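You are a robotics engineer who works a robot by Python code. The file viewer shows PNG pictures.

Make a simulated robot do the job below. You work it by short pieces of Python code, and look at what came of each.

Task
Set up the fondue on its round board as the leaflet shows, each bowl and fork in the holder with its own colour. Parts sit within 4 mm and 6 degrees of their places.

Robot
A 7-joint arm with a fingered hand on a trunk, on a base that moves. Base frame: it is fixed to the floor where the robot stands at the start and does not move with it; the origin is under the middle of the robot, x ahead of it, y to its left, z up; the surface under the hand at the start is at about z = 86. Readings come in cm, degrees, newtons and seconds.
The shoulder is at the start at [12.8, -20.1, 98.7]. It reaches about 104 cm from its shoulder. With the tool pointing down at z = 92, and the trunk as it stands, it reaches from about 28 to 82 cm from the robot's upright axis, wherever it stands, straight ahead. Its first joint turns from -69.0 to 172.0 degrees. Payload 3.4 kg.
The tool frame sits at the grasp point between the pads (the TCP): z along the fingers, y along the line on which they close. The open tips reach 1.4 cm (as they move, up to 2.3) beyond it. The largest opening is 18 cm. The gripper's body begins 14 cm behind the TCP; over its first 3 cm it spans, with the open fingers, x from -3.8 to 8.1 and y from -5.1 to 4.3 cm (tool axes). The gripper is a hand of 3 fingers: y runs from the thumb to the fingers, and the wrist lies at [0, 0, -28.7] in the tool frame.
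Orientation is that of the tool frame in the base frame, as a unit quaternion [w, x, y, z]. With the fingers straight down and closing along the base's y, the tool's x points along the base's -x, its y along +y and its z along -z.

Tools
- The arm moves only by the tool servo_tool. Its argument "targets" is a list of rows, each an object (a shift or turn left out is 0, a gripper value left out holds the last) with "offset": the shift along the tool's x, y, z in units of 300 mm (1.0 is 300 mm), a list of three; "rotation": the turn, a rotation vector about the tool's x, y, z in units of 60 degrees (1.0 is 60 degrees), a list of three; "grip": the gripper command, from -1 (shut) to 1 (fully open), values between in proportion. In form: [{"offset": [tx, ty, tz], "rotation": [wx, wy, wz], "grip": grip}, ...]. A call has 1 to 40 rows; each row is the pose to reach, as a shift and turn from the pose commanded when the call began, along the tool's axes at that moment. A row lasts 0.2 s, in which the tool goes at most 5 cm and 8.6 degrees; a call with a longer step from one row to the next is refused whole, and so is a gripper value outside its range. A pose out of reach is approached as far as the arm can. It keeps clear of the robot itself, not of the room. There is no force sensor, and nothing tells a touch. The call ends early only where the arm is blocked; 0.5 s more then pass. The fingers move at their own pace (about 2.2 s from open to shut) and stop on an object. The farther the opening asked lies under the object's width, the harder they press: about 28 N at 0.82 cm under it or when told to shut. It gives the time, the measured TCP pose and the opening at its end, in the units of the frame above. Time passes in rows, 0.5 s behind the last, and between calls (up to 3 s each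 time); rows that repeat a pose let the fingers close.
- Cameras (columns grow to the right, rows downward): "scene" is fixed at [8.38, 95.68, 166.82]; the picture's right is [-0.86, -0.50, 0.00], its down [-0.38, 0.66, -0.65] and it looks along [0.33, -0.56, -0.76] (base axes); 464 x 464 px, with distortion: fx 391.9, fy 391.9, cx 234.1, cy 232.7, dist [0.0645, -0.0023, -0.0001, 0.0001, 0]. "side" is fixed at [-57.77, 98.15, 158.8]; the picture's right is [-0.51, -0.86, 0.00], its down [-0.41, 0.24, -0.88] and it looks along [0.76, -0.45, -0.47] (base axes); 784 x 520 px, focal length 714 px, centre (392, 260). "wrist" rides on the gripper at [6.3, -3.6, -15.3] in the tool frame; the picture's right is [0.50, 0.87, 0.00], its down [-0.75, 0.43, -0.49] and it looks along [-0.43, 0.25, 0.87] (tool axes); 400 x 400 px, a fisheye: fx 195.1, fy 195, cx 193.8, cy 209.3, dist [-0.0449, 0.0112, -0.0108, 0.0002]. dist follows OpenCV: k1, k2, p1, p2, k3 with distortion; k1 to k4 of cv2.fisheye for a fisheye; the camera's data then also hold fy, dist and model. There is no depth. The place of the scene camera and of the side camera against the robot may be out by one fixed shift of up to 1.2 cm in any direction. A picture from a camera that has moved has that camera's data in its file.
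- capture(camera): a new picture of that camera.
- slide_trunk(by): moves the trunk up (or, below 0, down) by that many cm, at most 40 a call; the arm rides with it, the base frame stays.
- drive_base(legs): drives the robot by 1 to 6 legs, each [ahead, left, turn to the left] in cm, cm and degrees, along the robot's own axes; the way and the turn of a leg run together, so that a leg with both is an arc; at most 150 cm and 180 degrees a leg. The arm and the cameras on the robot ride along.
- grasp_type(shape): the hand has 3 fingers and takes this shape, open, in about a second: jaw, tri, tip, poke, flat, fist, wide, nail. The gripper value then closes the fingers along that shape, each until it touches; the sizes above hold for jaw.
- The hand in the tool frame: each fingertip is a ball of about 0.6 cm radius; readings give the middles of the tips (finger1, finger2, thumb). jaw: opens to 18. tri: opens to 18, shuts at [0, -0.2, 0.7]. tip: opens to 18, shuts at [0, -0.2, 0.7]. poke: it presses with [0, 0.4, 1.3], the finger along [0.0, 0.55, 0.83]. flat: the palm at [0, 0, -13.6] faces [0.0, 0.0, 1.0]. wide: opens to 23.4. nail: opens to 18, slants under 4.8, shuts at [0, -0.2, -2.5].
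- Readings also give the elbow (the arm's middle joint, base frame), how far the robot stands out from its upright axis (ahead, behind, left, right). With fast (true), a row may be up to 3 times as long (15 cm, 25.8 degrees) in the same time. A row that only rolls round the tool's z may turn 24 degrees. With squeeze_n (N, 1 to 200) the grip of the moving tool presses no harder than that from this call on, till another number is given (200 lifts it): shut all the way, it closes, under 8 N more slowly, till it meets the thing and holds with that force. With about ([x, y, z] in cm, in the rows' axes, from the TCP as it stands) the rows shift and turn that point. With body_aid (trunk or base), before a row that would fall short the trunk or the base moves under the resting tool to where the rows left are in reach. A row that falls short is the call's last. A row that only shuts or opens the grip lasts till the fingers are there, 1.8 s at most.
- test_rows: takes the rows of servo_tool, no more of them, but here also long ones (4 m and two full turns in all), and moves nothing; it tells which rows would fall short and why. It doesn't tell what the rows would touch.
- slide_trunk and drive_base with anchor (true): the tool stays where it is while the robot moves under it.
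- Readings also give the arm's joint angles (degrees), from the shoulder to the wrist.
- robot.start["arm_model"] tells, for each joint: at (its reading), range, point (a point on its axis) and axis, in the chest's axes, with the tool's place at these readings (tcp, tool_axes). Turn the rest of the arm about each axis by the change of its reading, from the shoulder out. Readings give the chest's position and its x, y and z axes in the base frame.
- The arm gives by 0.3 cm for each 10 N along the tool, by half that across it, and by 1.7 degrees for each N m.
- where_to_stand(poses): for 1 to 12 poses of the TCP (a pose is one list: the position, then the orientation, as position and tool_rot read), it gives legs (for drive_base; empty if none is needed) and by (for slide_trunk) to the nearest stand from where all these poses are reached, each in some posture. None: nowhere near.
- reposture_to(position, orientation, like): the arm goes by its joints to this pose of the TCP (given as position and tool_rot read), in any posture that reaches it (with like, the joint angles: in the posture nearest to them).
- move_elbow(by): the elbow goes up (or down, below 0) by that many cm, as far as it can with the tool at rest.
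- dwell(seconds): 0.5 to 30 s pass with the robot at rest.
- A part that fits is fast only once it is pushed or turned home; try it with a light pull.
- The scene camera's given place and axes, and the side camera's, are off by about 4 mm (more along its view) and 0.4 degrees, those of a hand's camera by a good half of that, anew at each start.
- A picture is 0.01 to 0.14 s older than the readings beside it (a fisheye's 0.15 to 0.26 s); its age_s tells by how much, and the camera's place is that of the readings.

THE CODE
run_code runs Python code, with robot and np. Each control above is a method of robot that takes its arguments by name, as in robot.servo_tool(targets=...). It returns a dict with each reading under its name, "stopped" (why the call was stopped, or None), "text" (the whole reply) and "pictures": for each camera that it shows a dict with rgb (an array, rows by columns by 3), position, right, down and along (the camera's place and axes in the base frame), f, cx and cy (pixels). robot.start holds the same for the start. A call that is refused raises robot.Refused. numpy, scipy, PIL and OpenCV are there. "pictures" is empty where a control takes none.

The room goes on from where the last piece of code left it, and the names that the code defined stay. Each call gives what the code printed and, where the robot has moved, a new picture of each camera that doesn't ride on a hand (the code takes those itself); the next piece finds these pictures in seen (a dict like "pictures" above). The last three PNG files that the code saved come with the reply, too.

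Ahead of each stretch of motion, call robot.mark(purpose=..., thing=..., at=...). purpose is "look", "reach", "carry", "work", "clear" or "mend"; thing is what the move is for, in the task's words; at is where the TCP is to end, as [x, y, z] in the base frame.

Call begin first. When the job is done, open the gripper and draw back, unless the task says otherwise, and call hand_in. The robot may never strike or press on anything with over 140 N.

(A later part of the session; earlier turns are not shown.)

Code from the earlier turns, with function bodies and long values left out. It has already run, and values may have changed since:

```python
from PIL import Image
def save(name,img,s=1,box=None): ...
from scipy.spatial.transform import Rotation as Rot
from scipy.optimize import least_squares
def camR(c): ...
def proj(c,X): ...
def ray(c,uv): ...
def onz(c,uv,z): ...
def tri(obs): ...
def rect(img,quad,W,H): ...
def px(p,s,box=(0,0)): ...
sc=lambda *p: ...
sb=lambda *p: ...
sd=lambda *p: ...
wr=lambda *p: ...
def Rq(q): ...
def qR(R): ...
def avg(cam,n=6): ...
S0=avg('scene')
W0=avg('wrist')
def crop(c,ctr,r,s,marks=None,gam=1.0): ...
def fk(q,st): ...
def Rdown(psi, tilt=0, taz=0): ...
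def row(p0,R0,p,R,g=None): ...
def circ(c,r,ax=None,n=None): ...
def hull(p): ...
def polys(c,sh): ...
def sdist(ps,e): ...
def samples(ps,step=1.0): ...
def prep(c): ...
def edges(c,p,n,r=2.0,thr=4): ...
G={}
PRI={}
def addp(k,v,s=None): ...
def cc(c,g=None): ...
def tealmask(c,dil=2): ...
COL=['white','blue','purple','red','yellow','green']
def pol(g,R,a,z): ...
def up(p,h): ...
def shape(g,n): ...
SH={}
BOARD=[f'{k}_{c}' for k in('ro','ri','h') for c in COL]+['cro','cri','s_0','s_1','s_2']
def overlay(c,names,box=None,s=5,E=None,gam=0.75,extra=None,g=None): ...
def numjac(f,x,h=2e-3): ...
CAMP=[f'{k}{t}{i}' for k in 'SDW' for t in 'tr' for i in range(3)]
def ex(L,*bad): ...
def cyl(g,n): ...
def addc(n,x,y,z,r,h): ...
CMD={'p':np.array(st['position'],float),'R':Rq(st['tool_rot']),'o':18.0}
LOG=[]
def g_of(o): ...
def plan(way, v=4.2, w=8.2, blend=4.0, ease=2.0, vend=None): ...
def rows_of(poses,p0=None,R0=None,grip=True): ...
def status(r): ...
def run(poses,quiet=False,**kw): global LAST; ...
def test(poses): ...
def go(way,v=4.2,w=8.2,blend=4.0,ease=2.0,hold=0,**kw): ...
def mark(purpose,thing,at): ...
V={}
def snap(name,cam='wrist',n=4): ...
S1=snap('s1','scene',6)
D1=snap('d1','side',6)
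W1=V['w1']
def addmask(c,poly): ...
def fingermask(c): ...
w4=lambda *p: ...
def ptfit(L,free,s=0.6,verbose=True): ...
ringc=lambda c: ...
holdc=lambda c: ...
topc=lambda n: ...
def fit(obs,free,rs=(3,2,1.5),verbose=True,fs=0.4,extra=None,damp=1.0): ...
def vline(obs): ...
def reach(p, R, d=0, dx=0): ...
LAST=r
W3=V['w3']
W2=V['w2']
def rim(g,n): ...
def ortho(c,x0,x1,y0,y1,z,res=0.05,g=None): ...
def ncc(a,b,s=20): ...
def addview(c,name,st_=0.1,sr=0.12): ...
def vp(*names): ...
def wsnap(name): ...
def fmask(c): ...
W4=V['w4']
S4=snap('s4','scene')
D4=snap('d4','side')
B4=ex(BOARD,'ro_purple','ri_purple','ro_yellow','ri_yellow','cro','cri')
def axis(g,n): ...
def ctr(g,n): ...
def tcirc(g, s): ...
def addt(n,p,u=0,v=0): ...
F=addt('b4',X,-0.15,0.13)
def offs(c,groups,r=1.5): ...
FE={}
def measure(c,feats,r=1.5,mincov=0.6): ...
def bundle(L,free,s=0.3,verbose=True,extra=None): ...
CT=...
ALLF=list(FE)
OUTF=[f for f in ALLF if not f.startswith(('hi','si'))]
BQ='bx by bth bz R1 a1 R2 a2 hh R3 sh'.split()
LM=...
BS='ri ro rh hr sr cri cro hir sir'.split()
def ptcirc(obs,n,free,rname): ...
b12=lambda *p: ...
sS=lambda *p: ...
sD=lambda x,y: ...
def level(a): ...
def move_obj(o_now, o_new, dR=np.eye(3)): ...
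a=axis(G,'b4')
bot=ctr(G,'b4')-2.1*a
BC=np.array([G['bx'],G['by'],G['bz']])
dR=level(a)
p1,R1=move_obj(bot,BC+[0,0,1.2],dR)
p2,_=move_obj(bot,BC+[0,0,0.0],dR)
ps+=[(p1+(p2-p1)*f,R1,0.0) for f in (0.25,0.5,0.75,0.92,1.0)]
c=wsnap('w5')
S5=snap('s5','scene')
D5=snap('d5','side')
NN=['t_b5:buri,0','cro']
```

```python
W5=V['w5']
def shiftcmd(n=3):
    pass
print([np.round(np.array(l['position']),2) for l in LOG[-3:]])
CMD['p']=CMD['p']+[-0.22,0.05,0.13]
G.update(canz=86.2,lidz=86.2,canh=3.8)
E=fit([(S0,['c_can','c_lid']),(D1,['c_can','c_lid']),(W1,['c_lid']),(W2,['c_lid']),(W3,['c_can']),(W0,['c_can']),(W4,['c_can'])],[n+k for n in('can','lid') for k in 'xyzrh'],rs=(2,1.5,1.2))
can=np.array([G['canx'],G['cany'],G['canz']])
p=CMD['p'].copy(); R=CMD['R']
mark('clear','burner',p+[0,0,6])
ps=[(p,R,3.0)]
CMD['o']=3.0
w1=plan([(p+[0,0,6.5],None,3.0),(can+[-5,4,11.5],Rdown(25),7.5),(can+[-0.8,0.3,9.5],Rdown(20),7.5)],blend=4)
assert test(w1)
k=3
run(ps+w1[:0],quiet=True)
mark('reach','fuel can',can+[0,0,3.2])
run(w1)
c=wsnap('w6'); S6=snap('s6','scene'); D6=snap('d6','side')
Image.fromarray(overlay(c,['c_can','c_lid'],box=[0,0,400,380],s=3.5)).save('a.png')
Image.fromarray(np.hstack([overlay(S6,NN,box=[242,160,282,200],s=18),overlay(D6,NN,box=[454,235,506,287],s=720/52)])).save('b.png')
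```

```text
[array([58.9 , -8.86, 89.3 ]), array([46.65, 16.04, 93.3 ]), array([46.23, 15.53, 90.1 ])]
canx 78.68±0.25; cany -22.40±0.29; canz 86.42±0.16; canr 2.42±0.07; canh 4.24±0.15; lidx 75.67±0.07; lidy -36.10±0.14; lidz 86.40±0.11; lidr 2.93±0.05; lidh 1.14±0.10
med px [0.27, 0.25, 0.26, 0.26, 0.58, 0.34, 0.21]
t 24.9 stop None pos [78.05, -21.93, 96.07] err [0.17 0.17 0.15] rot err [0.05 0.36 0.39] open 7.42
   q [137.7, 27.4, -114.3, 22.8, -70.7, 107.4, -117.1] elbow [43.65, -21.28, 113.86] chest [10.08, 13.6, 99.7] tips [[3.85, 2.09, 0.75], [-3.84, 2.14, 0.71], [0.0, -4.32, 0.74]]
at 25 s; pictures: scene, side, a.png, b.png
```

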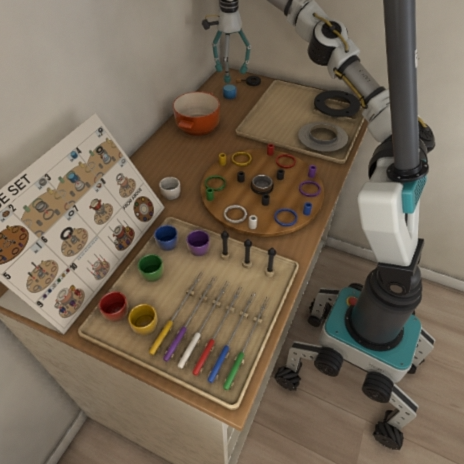

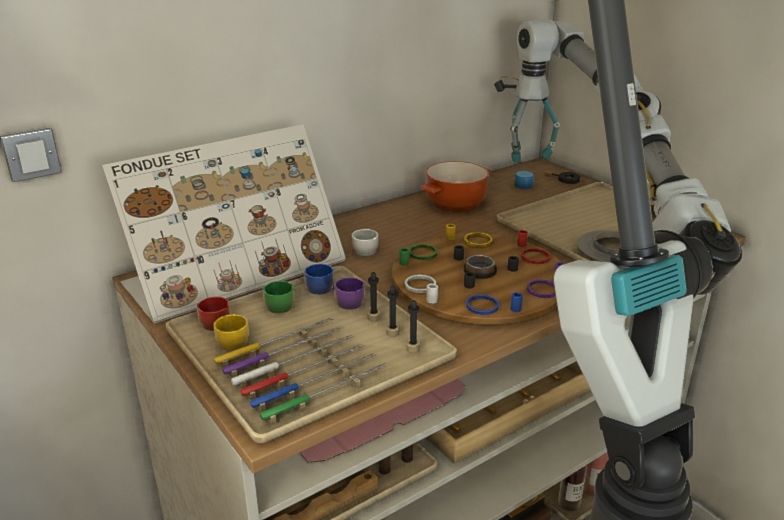

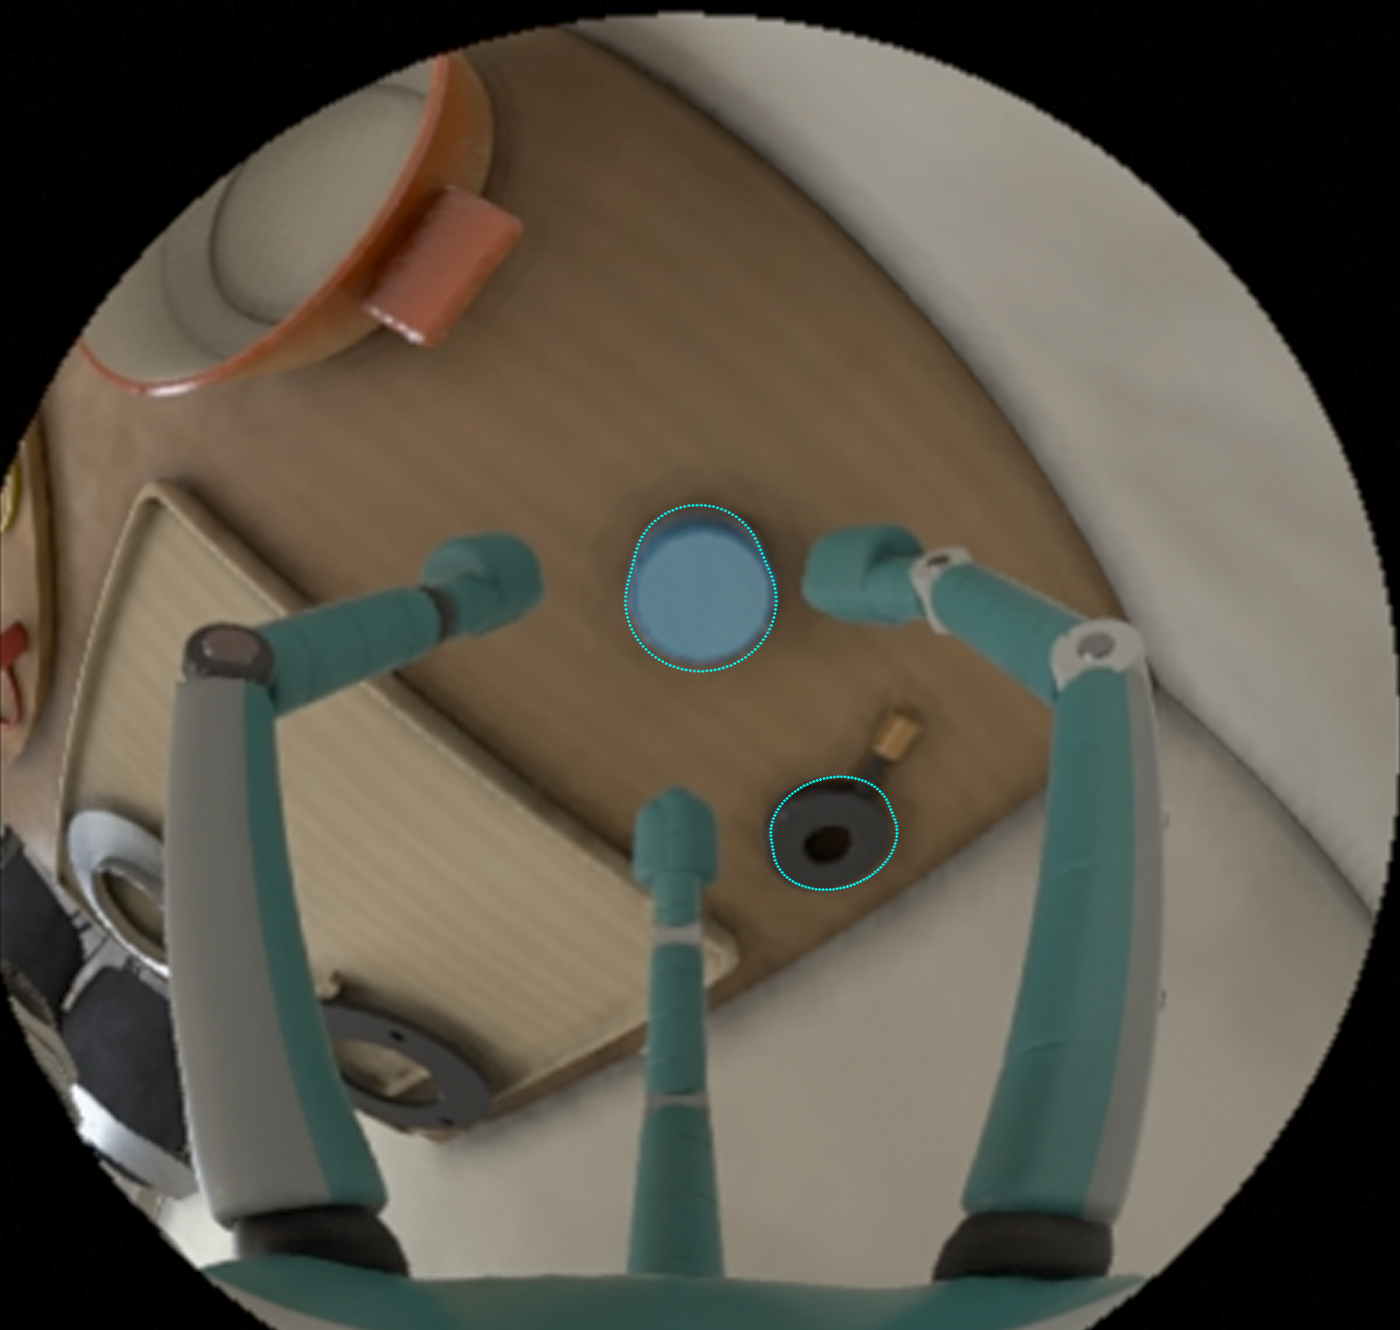

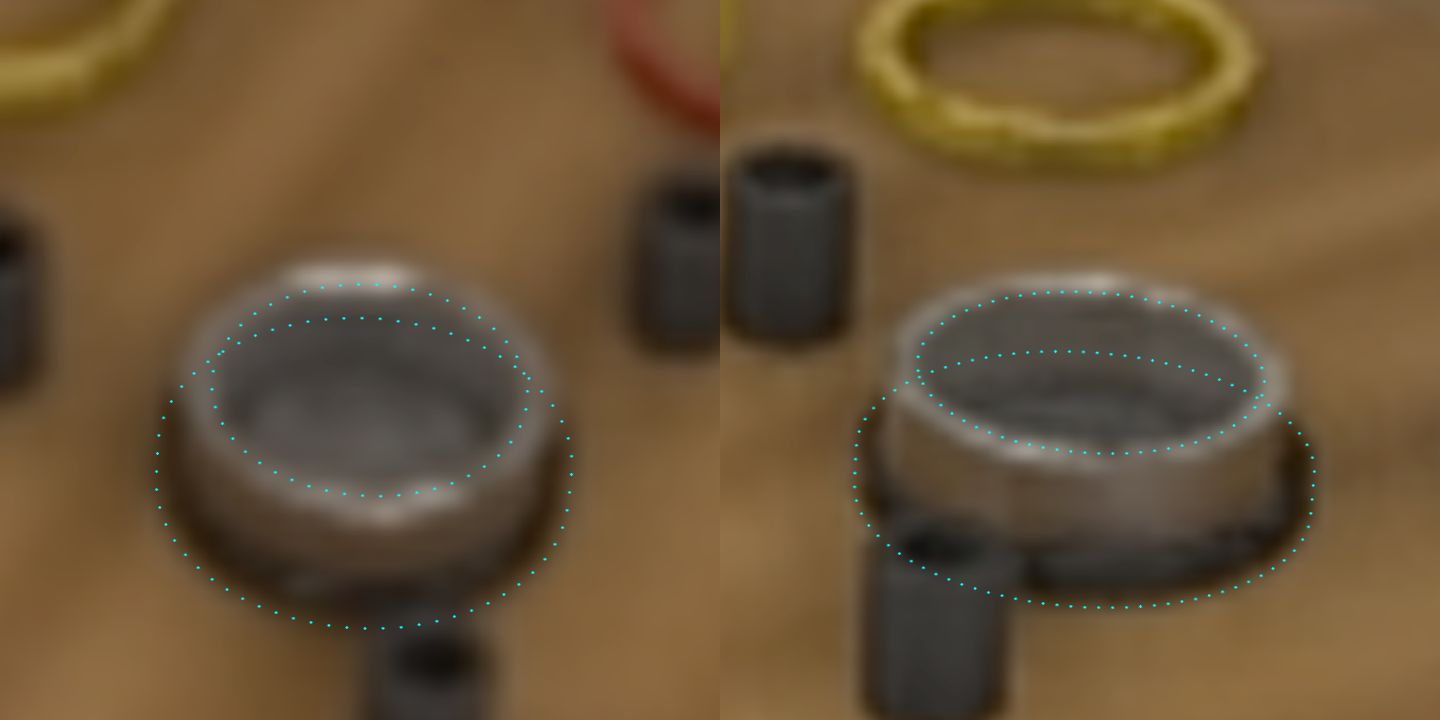

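```python
W6=V['w6']
addt('cn',[78.7,-22.5,90.2]); addp('cnr',2.25); addp('cnh',3.8)
addt('ld',[75.67,-36.1,87.5]); addp('ldr',2.9); addp('ldh',1.1); addp('ldi',1.1)
CN=['t_cn:cnr,0;cnr,-cnh']; LD=['t_ld:ldr,0;ldr,-ldh']
E=fit([(S6,CN+LD),(D6,CN+LD),(W1,LD),(W2,LD),(W3,CN),(W0,CN),(W4,CN),(W6,['t_cn:cnr,0']+LD)],['cnx','cny','cnz','cnr','cnh','ldx','ldy','ldz','ldr','ldh'],rs=(2,1.5,1.2))
Image.fromarray(overlay(W6,CN+LD+['t_ld:ldi,0'],box=[165,135,285,270],s=9,gam=0.55)).save('a.png')
Image.fromarray(np.vstack([overlay(S6,CN+LD,box=[215,68,275,103],s=18,gam=0.6),overlay(D6,CN+LD,box=[510,160,590,195],s=13.5,gam=0.6)])).save('b.png')
w35=lambda *p:px(p,3.5)
print('wall',onz(cc(W6),[w35(450,1140),w35(725,1003),w35(900,900),w35(1045,793)],86.3), onz(cc(W6),[w35(580,33),w35(900,290),w35(1125,615)],86.3))
print('knob',onz(cc(W6),w35(898,735),87.3))
```

```text
cnx 78.68±0.05; cny -22.44±0.06; cnz 90.67±0.10; cnr 2.40±0.05; cnh 4.28±0.12; ldx 75.48±0.03; ldy -35.73±0.05; ldz 87.78±0.06; ldr 2.91±0.03; ldh 1.10±0.09
med px [0.29, 0.37, 0.45, 0.13, 0.26, 0.31, 0.18, 0.17]
wall [[ 30.1216409  -46.94387097  86.3       ]
 [ 63.56177136 -43.62423405  86.3       ]
 [ 75.86975746 -42.97119607  86.3       ]
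 [ 85.42191947 -42.12390918  86.3       ]] [[ 90.1864219   -1.69092513  86.3       ]
 [ 91.54707512 -18.43324726  86.3       ]
 [ 93.20761813 -35.87576988  86.3       ]]
knob [[ 80.87186377 -33.1483775   87.3       ]]
at 25 s; pictures: a.png, b.png
```

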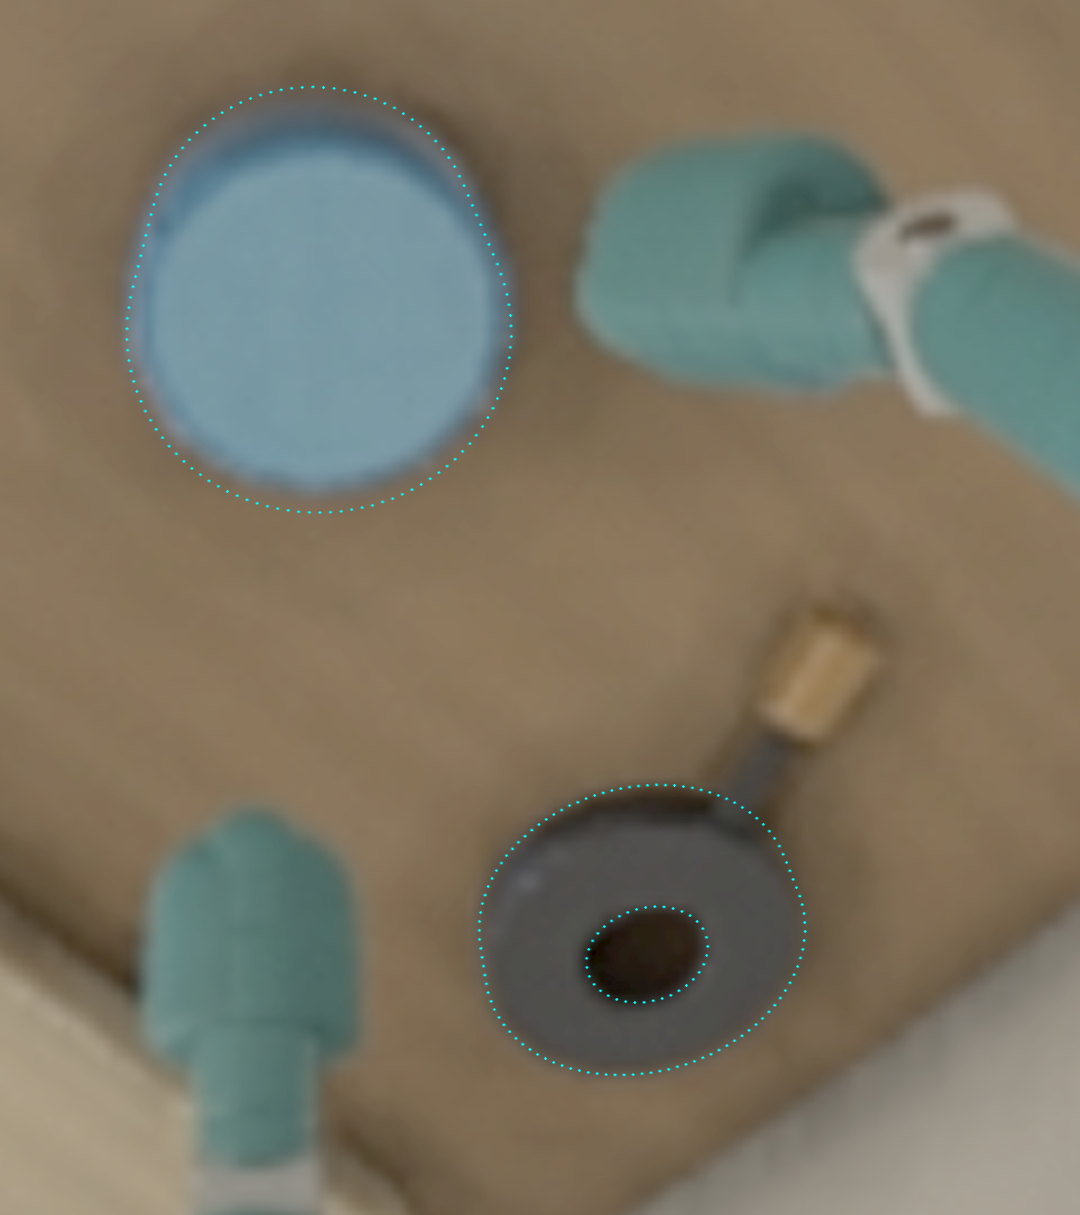

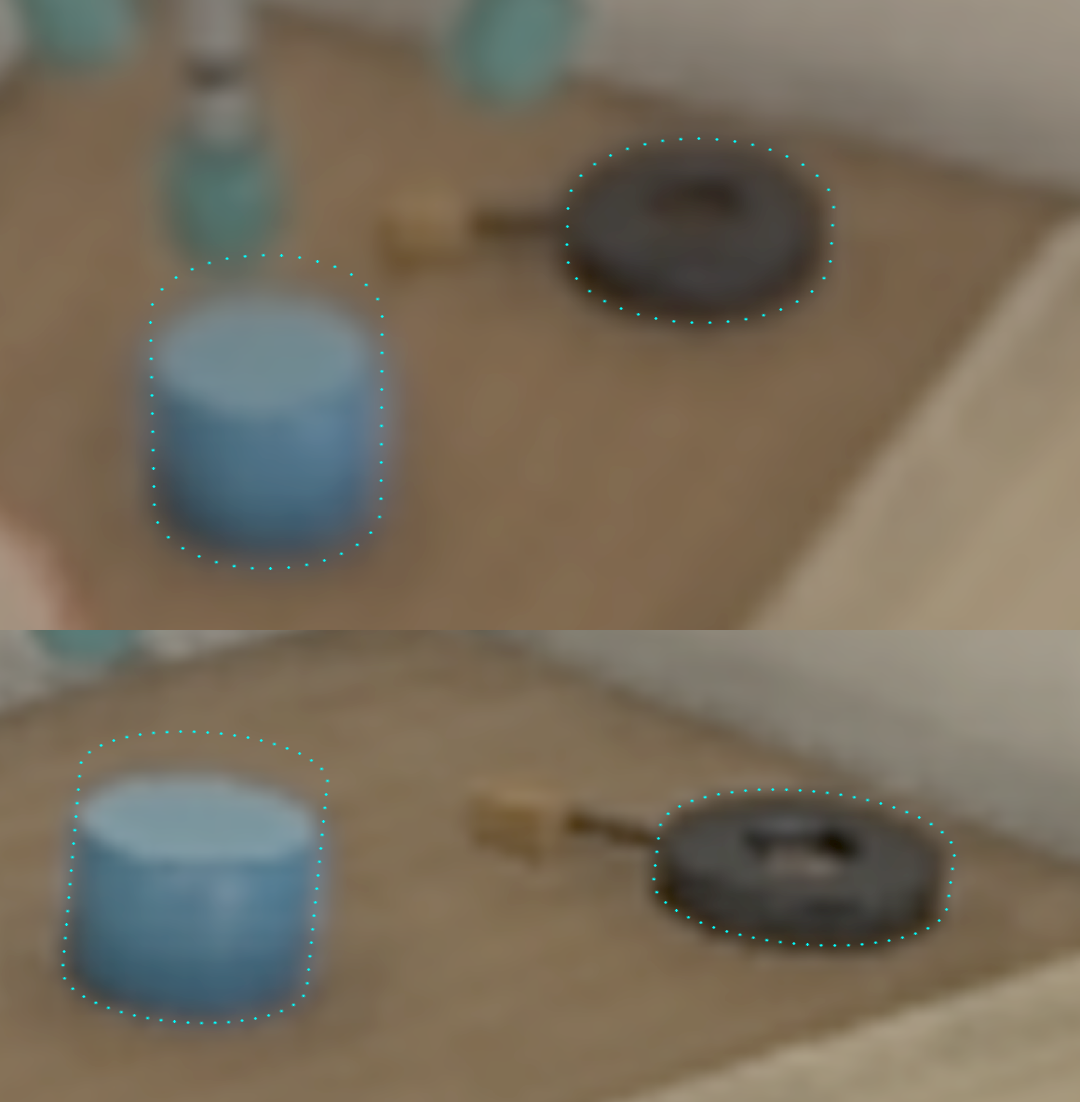

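```python
def nomask(c,box=None):
    d=dict(c); d['mask']=c['mask'].copy()
    if box is None: d['mask'][:]=False
    else: d['mask'][box[1]:box[3],box[0]:box[2]]=False
    return d
G.update(cnz=89.9,cnh=3.45,cnr=2.33)
E=fit([(nomask(S0),CN),(nomask(D6),CN),(nomask(W3),CN),(nomask(W0),CN),(nomask(W4),CN),(nomask(W6),['t_cn:cnr,0'])],['cnx','cny','cnz','cnr','cnh'],rs=(1.5,1.2))
Image.fromarray(np.hstack([overlay(W6,CN,box=[170,140,230,200],s=8),overlay(W3,CN,box=[307,225,367,285],s=8),overlay(D6,CN,box=[509,165,539,195],s=16)])).save('a.png')
for c in (W4,W5,W6): print(c['id'],c['pic_pos']-Rq(c['st']['tool_rot'])@CT['position']-c['cmd']['p'],np.array(c['st']['position'])-c['cmd']['p'])
```

```text
cnx 78.54±0.02; cny -22.43±0.02; cnz 89.64±0.04; cnr 2.38±0.02; cnh 3.22±0.06
med px [0.34, 0.36, 0.27, 0.35, 0.22, 0.32]
w4 [-0.29038828  0.15329806  0.17189481] [-0.25  0.04  0.1 ]
w5 [-0.25041663 -0.01781939  0.26530384] [-0.24586151 -0.02020495  0.12787096]
w6 [0.16799292 0.12421418 0.12878968] [0.16936369 0.16838773 0.1546434 ]
at 25 s; pictures: a.png
```

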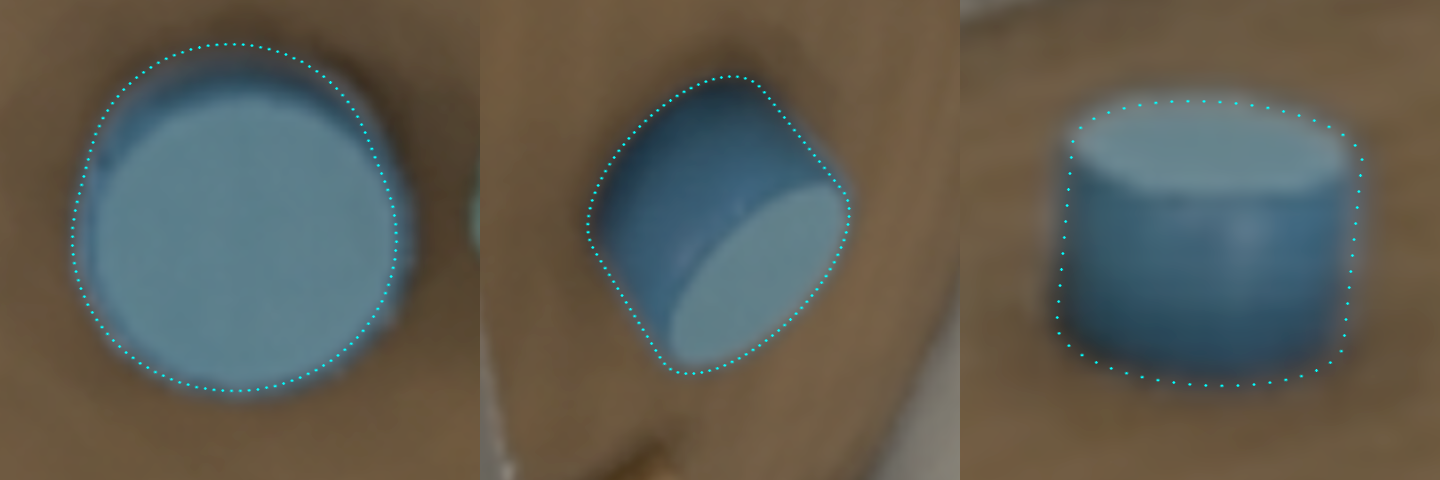

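```python
def err_now(c=None):
    e=np.array(LAST['position'])-CMD['p']
    if c is not None: e=0.5*e+0.5*(c['pic_pos']-Rq(LAST['tool_rot'])@CT['position']-CMD['p'])
    return e
e=err_now(W6); tgt=np.array([78.62,-22.48,89.45])
mark('reach','fuel can',tgt)
ps=plan([(tgt-e+[0,0,3.0],None,7.0),(tgt-e,None,6.4)],v=2.5,blend=1.5)
ps+=[ps[-1],ps[-1],(ps[-1][0],ps[-1][1],0.0)]
run(ps,squeeze_n=6)
c=wsnap('w7')
Image.fromarray(overlay(c,CN,box=[110,120,280,270],s=6)).save('a.png')
```

```text
t 27.4 stop None pos [78.57, -22.5, 89.31] err [0.12 0.13 0.  ] rot err [0.05 0.36 0.39] open 4.55
   q [133.8, 32.5, -113.0, 32.3, -71.4, 100.7, -112.6] elbow [43.24, -24.13, 111.15] chest [10.09, 13.58, 99.7] tips [[2.61, 1.52, 0.75], [-2.49, 1.38, 0.72], [-0.03, -2.8, 0.74]]
at 27 s; pictures: scene, side, a.png
```

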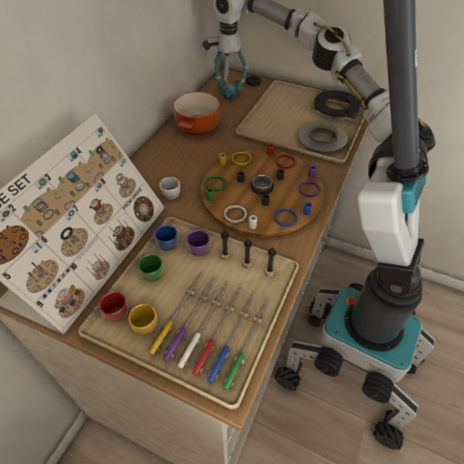

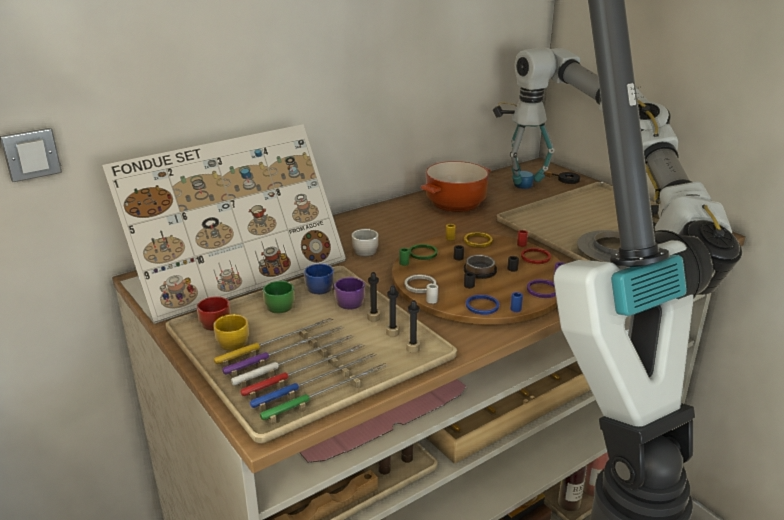

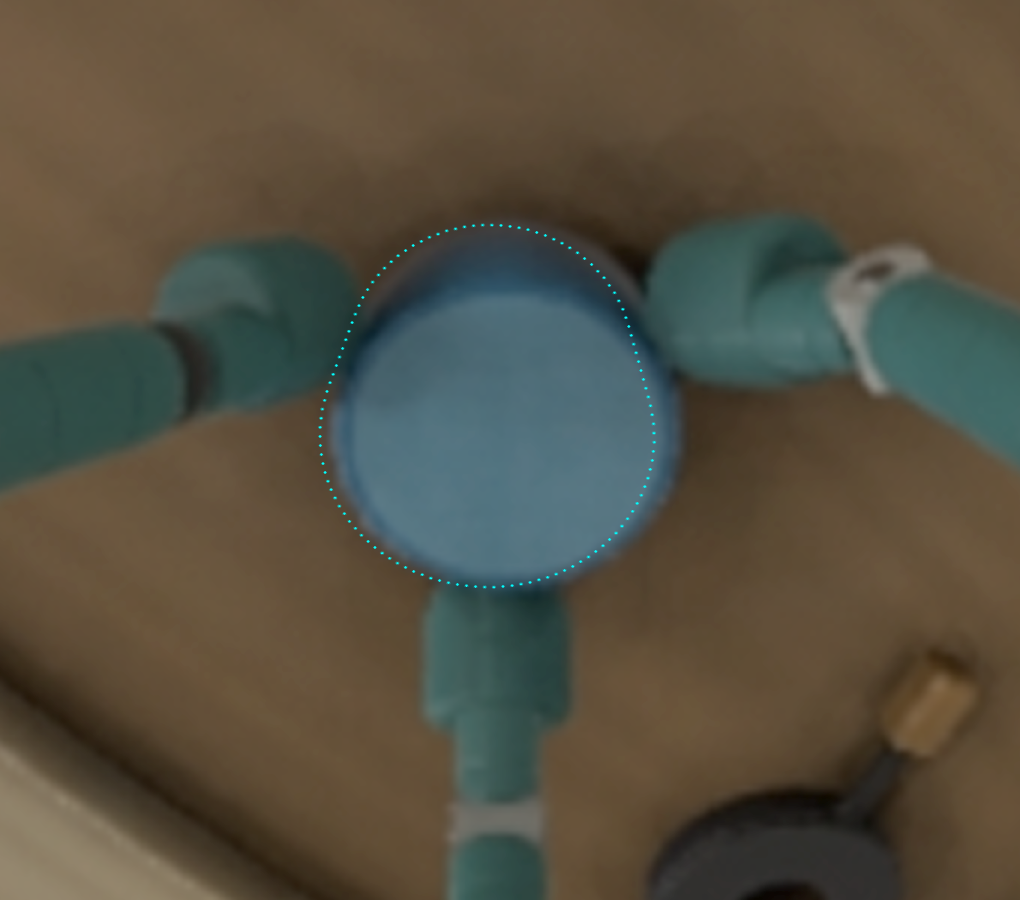

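```python
W7=V['w7']; S7=snap('s7','scene'); D7=snap('d7','side')
p=CMD['p'].copy()
mark('carry','fuel can',BC+[0,0,3.4])
go([(p+[-0.8,0.3,7.0],None,None),([BC[0]+0.5,BC[1]-0.5,97.5],Rdown(15),None),([BC[0],BC[1],93.9],None,None)],blend=4)
c=wsnap('w8'); S8=snap('s8','scene'); D8=snap('d8','side')
addt('c8',np.array(LAST['position'])+[0,0,0.35]); C8=['t_c8:cnr,0;cnr,-cnh']
Image.fromarray(overlay(c,C8+BOARD,box=[0,0,400,380],s=3.5)).save('a.png')
Image.fromarray(np.hstack([overlay(S8,C8,box=[242,156,282,196],s=18),overlay(D8,C8,box=[454,231,506,283],s=720/52)])).save('b.png')
# wrist housing along the axis of joint 6
def housing(c):
    s_=c['st']; p,Rt,J,A=fk(s_['joint angles'],s_); Wc=np.array(s_['position'])+Rq(s_['tool_rot'])@[0,0,-28.7]
    pts_=np.vstack([circ(Wc+A[5]*d,4.3,A[5],24) for d in (-6,6)]+[Wc+A[5]*d for d in range(-8,9,2)])
    return crop(c,proj(cc(c),Wc)[0],45,6,proj(cc(c),pts_))
Image.fromarray(np.vstack([np.hstack([housing(S8),housing(D8)]),np.hstack([housing(S4),housing(D7)])])).save('c.png')
```

```text
t 32.1 stop None pos [43.79, 18.1, 93.88] err [ 0.02  0.12 -0.02] rot err [0.1  0.13 0.51] open 4.43
   q [151.8, 21.9, -100.2, 104.2, -52.4, 87.3, -27.5] elbow [39.6, -17.46, 122.63] chest [10.01, 13.78, 99.54] tips [[2.59, 1.59, 0.71], [-2.43, 1.51, 0.7], [-0.05, -2.66, 0.67]]
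at 32 s; pictures: scene, side, a.png, b.png, c.png
```

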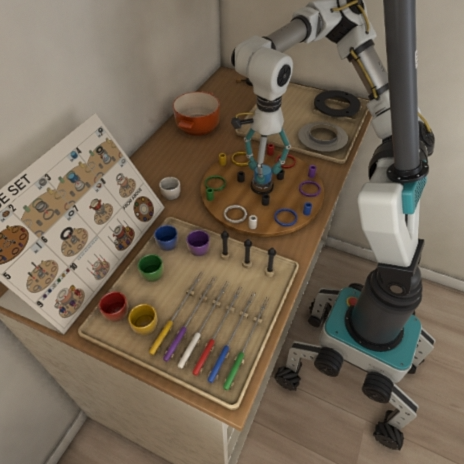

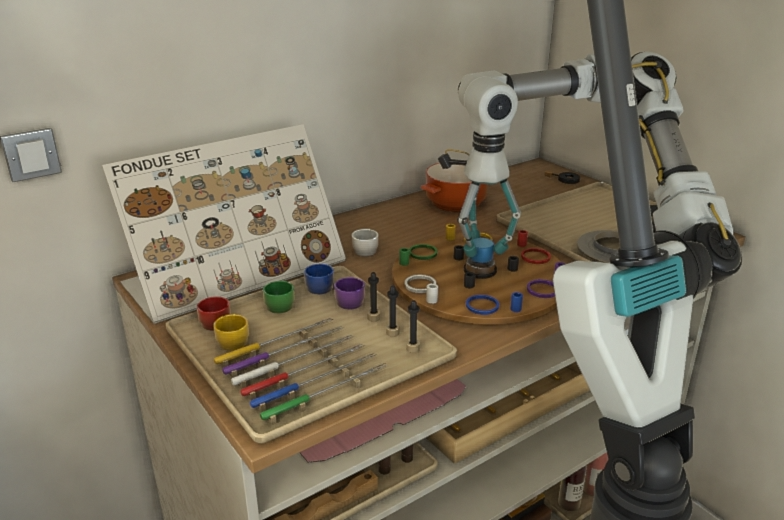

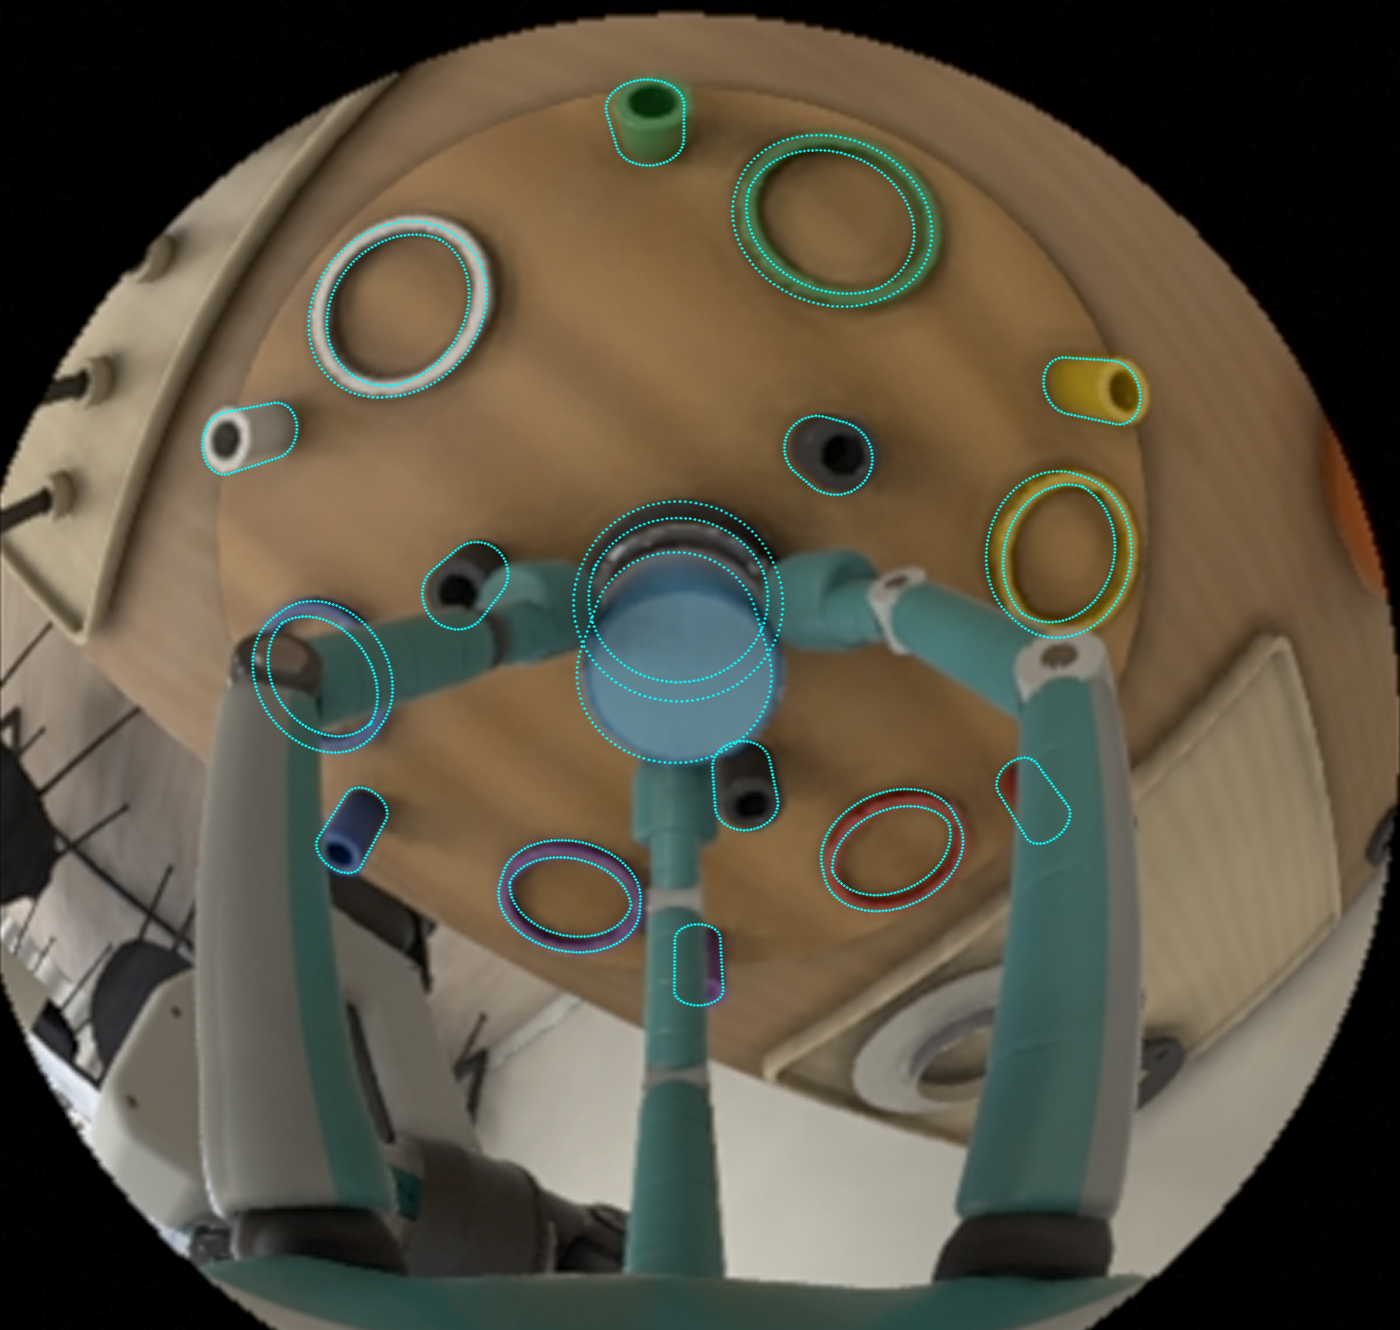

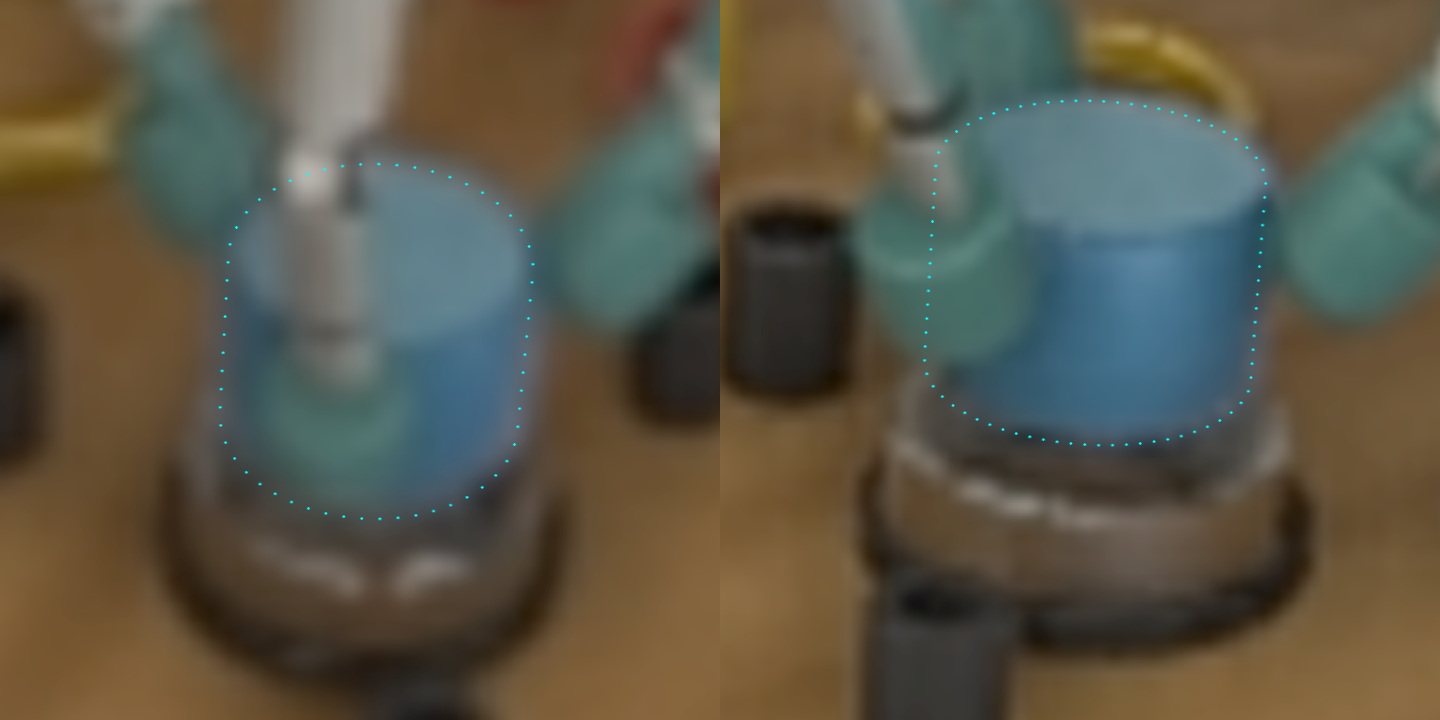

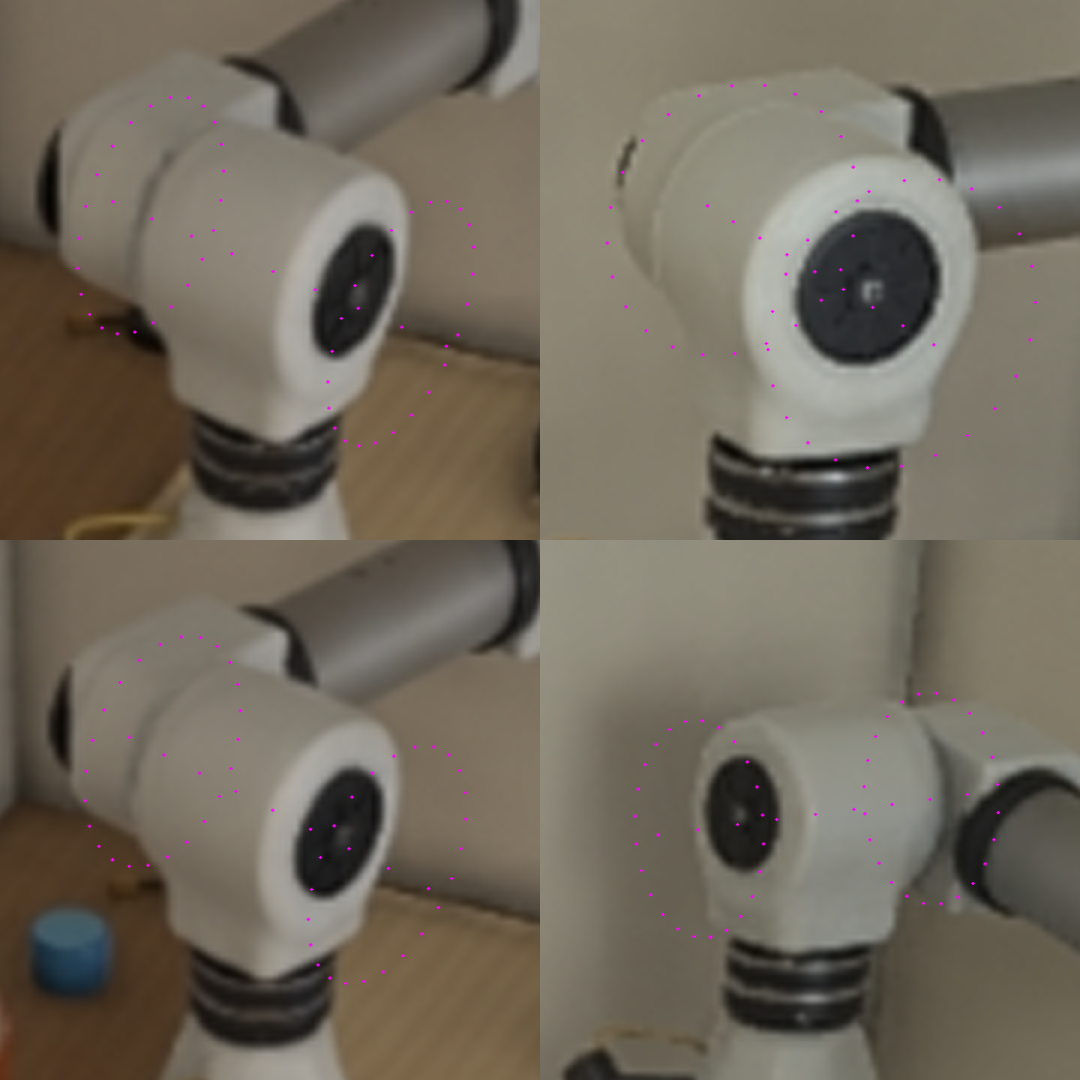

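```python
W8=V['w8']
LM['w5']=measure(W5,[f for f in ALLF if f not in('rpurple','ryellow','rc')],2.5)
LM['w8']=measure(W8,[f for f in ALLF if f not in('hred','hired','hpurple','hipurple','rc','rblue','s1')],2.5)
VIEWS=['w0','w1','w2','w3','w4','w5','w8']
bundle(sum(LM.values(),[]),CAMP+vp(*VIEWS)+BQ,verbose=False)
LM['w5']=measure(W5,[f for f in ALLF if f not in('rpurple','ryellow','rc')],1.5)
LM['w8']=measure(W8,[f for f in ALLF if f not in('hred','hired','hpurple','hipurple','rc','rblue','s1')],1.5)
bundle(sum(LM.values(),[]),CAMP+vp(*VIEWS)+BQ)
BC=np.array([G['bx'],G['by'],G['bz']])
def tcp_of(c): 
    c2=cc(c); t=cc(CT); R=camR(c2).T@camR(t); return c2['position']-R@t['position'],R
print('tcp',tcp_of(W8)[0],'cmd',CMD['p'])
G.update(c8x=43.9,c8y=17.95,c8z=94.3)
E=fit([(nomask(W8),C8),(nomask(D8),C8)],['c8x','c8y','c8z'],rs=(1.5,1.2))
addt('b6',BC+[0,0,2.15]); E=fit([(S6,['t_b6:buri,0']),(D6,['t_b6:buri,0'])],['b6x','b6y','b6z','b6u','b6v'],rs=(1.2,1))
Image.fromarray(overlay(W8,C8+['t_b6:buri,0'],box=[150,135,240,230],s=10)).save('a.png')
```

```text
St0 -0.27±0.36; St1 0.53±0.33; St2 -0.38±0.38; Sr0 -0.12±0.16; Sr1 -0.16±0.17; Sr2 0.07±0.15; Dt0 -0.15±0.35; Dt1 0.37±0.36; Dt2 -0.48±0.35; Dr0 -0.24±0.11; Dr1 0.04±0.13; Dr2 0.13±0.12; Wt0 0.15±0.05; Wt1 0.15±0.12; Wt2 0.05±0.17; Wr0 0.32±0.08; Wr1 0.09±0.09; Wr2 -0.22±0.11; w0t0 -0.00±0.12; w0t1 -0.04±0.12; w0t2 -0.08±0.11; w0r0 0.01±0.12; w0r1 0.02±0.11; w0r2 -0.08±0.10; w1t0 0.07±0.09; w1t1 0.05±0.09; w1t2 -0.02±0.10; w1r0 0.01±0.14; w1r1 0.04±0.13; w1r2 -0.03±0.11; w2t0 0.11±0.09; w2t1 0.14±0.09; w2t2 -0.00±0.10; w2r0 -0.03±0.14; w2r1 0.05±0.13; w2r2 -0.04±0.12; w3t0 -0.04±0.11; w3t1 -0.16±0.09; w3t2 -0.06±0.12; w3r0 0.04±0.15; w3r1 -0.02±0.15; w3r2 0.03±0.15; w4t0 0.06±0.05; w4t1 -0.03±0.05; w4t2 0.16±0.05; w4r0 0.06±0.08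; w4r1 -0.04±0.08; w4r2 -0.01±0.06; w5t0 -0.02±0.05; w5t1 0.01±0.05; w5t2 0.01±0.05; w5r0 -0.06±0.08; w5r1 0.06±0.07; w5r2 -0.02±0.06; w8t0 -0.08±0.07; w8t1 0.02±0.06; w8t2 -0.10±0.05; w8r0 0.04±0.08; w8r1 -0.05±0.08; w8r2 0.05±0.07; bx 43.83±0.06; by 17.89±0.08; bth 5.14±0.14; bz 88.00±0.21; R1 13.83±0.04; a1 80.11±0.08; R2 15.79±0.04; a2 103.05±0.07; hh 3.06±0.03; R3 6.80±0.02; sh 2.46±0.03
   S 16 rms 0.28 [('ryellow', [-0.1, 0.8]), ('rgreen', [0.2, -0.7])]
   D 16 rms 0.2 []
   w0 18 rms 0.29 [('si2', [0.5, -0.7])]
   w1 6 rms 0.26 []
   w2 6 rms 0.26 []
   w3 2 rms 0.24 []
   w4 21 rms 0.28 [('hred', [0.3, 1.2])]
   w5 19 rms 0.21 []
   w8 16 rms 0.31 [('si1', [1.0, 0.9])]
tcp [43.67866959 18.04482391 93.77982243] cmd [43.77272154 17.97963535 93.9       ]
c8x 43.91±0.02; c8y 18.06±0.02; c8z 94.42±0.04
med px [0.37, 0.38]
b6x 43.85±0.13; b6y 17.96±0.13; b6z 90.15±0.11; b6u 0.02±0.02; b6v -0.03±0.02
med px [0.21, 0.12]
at 32 s; pictures: a.png
```

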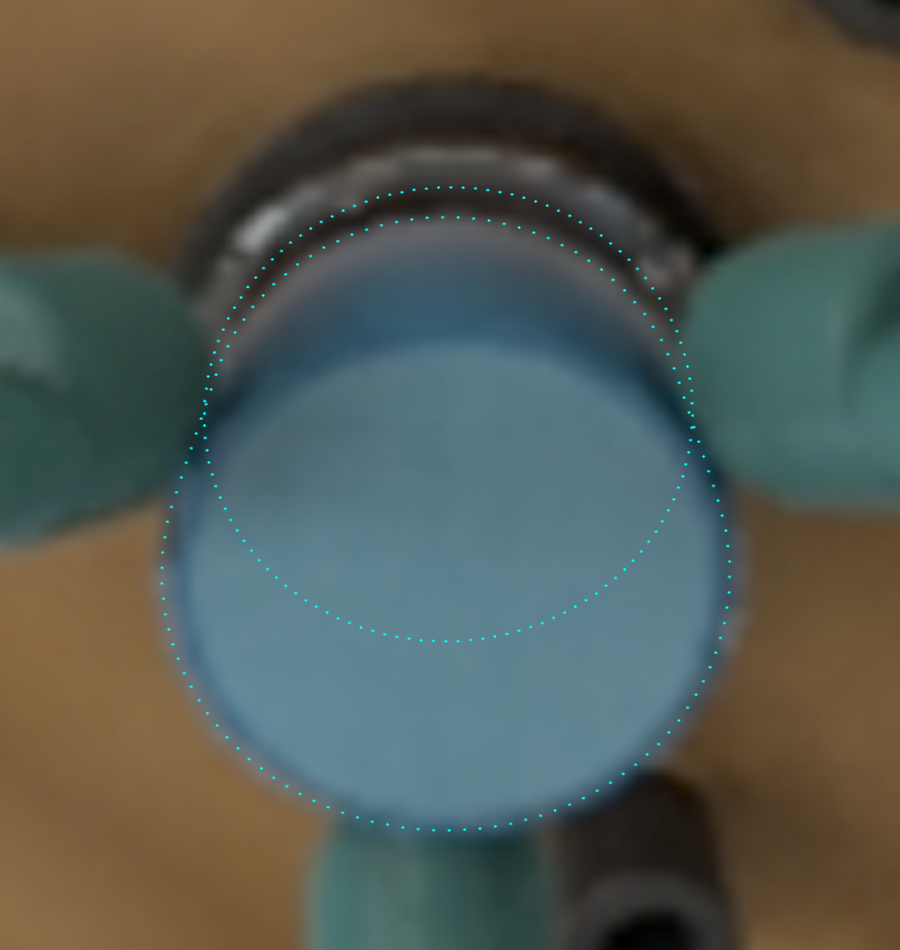

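```python
print('room corner',vline([(S0,sc(663,100)),(W1,w4(1420,1160)),(W6,w35(1290,815)),(W3,w35(1280,1078)),(W4,w35(1240,1145))]))
p=CMD['p']+[-0.07,-0.13,0]; R=CMD['R']
mark('carry','fuel can',[p[0],p[1],91.6])
ps=[(np.r_[p[:2],z],R,0.0) for z in (93.6,93.0,92.4,91.95,91.68,91.6,91.6)]
ps+=[(ps[-1][0],R,6.3)]
run(ps)
c=wsnap('w9'); S9=snap('s9','scene'); D9=snap('d9','side')
addt('c9',BC+[0,0,3.5]); C9=['t_c9:cnr,0']
Image.fromarray(np.hstack([overlay(c,C9,box=[145,140,245,240],s=7.2),overlay(D9,C9,box=[454,235,506,287],s=720/52)])).save('a.png')
```

```text
room corner [ 93.21215936 -40.14971762]
t 34.6 stop None pos [43.63, 17.86, 91.57] err [-0.07  0.01 -0.03] rot err [0.1  0.13 0.51] open 6.32
   q [150.5, 22.1, -101.9, 106.5, -54.1, 84.5, -26.5] elbow [40.06, -17.78, 122.1] chest [9.97, 13.81, 99.83] tips [[3.29, 1.91, 0.65], [-3.21, 1.95, 0.73], [-0.04, -3.81, 0.68]]
at 35 s; pictures: scene, side, a.png
```

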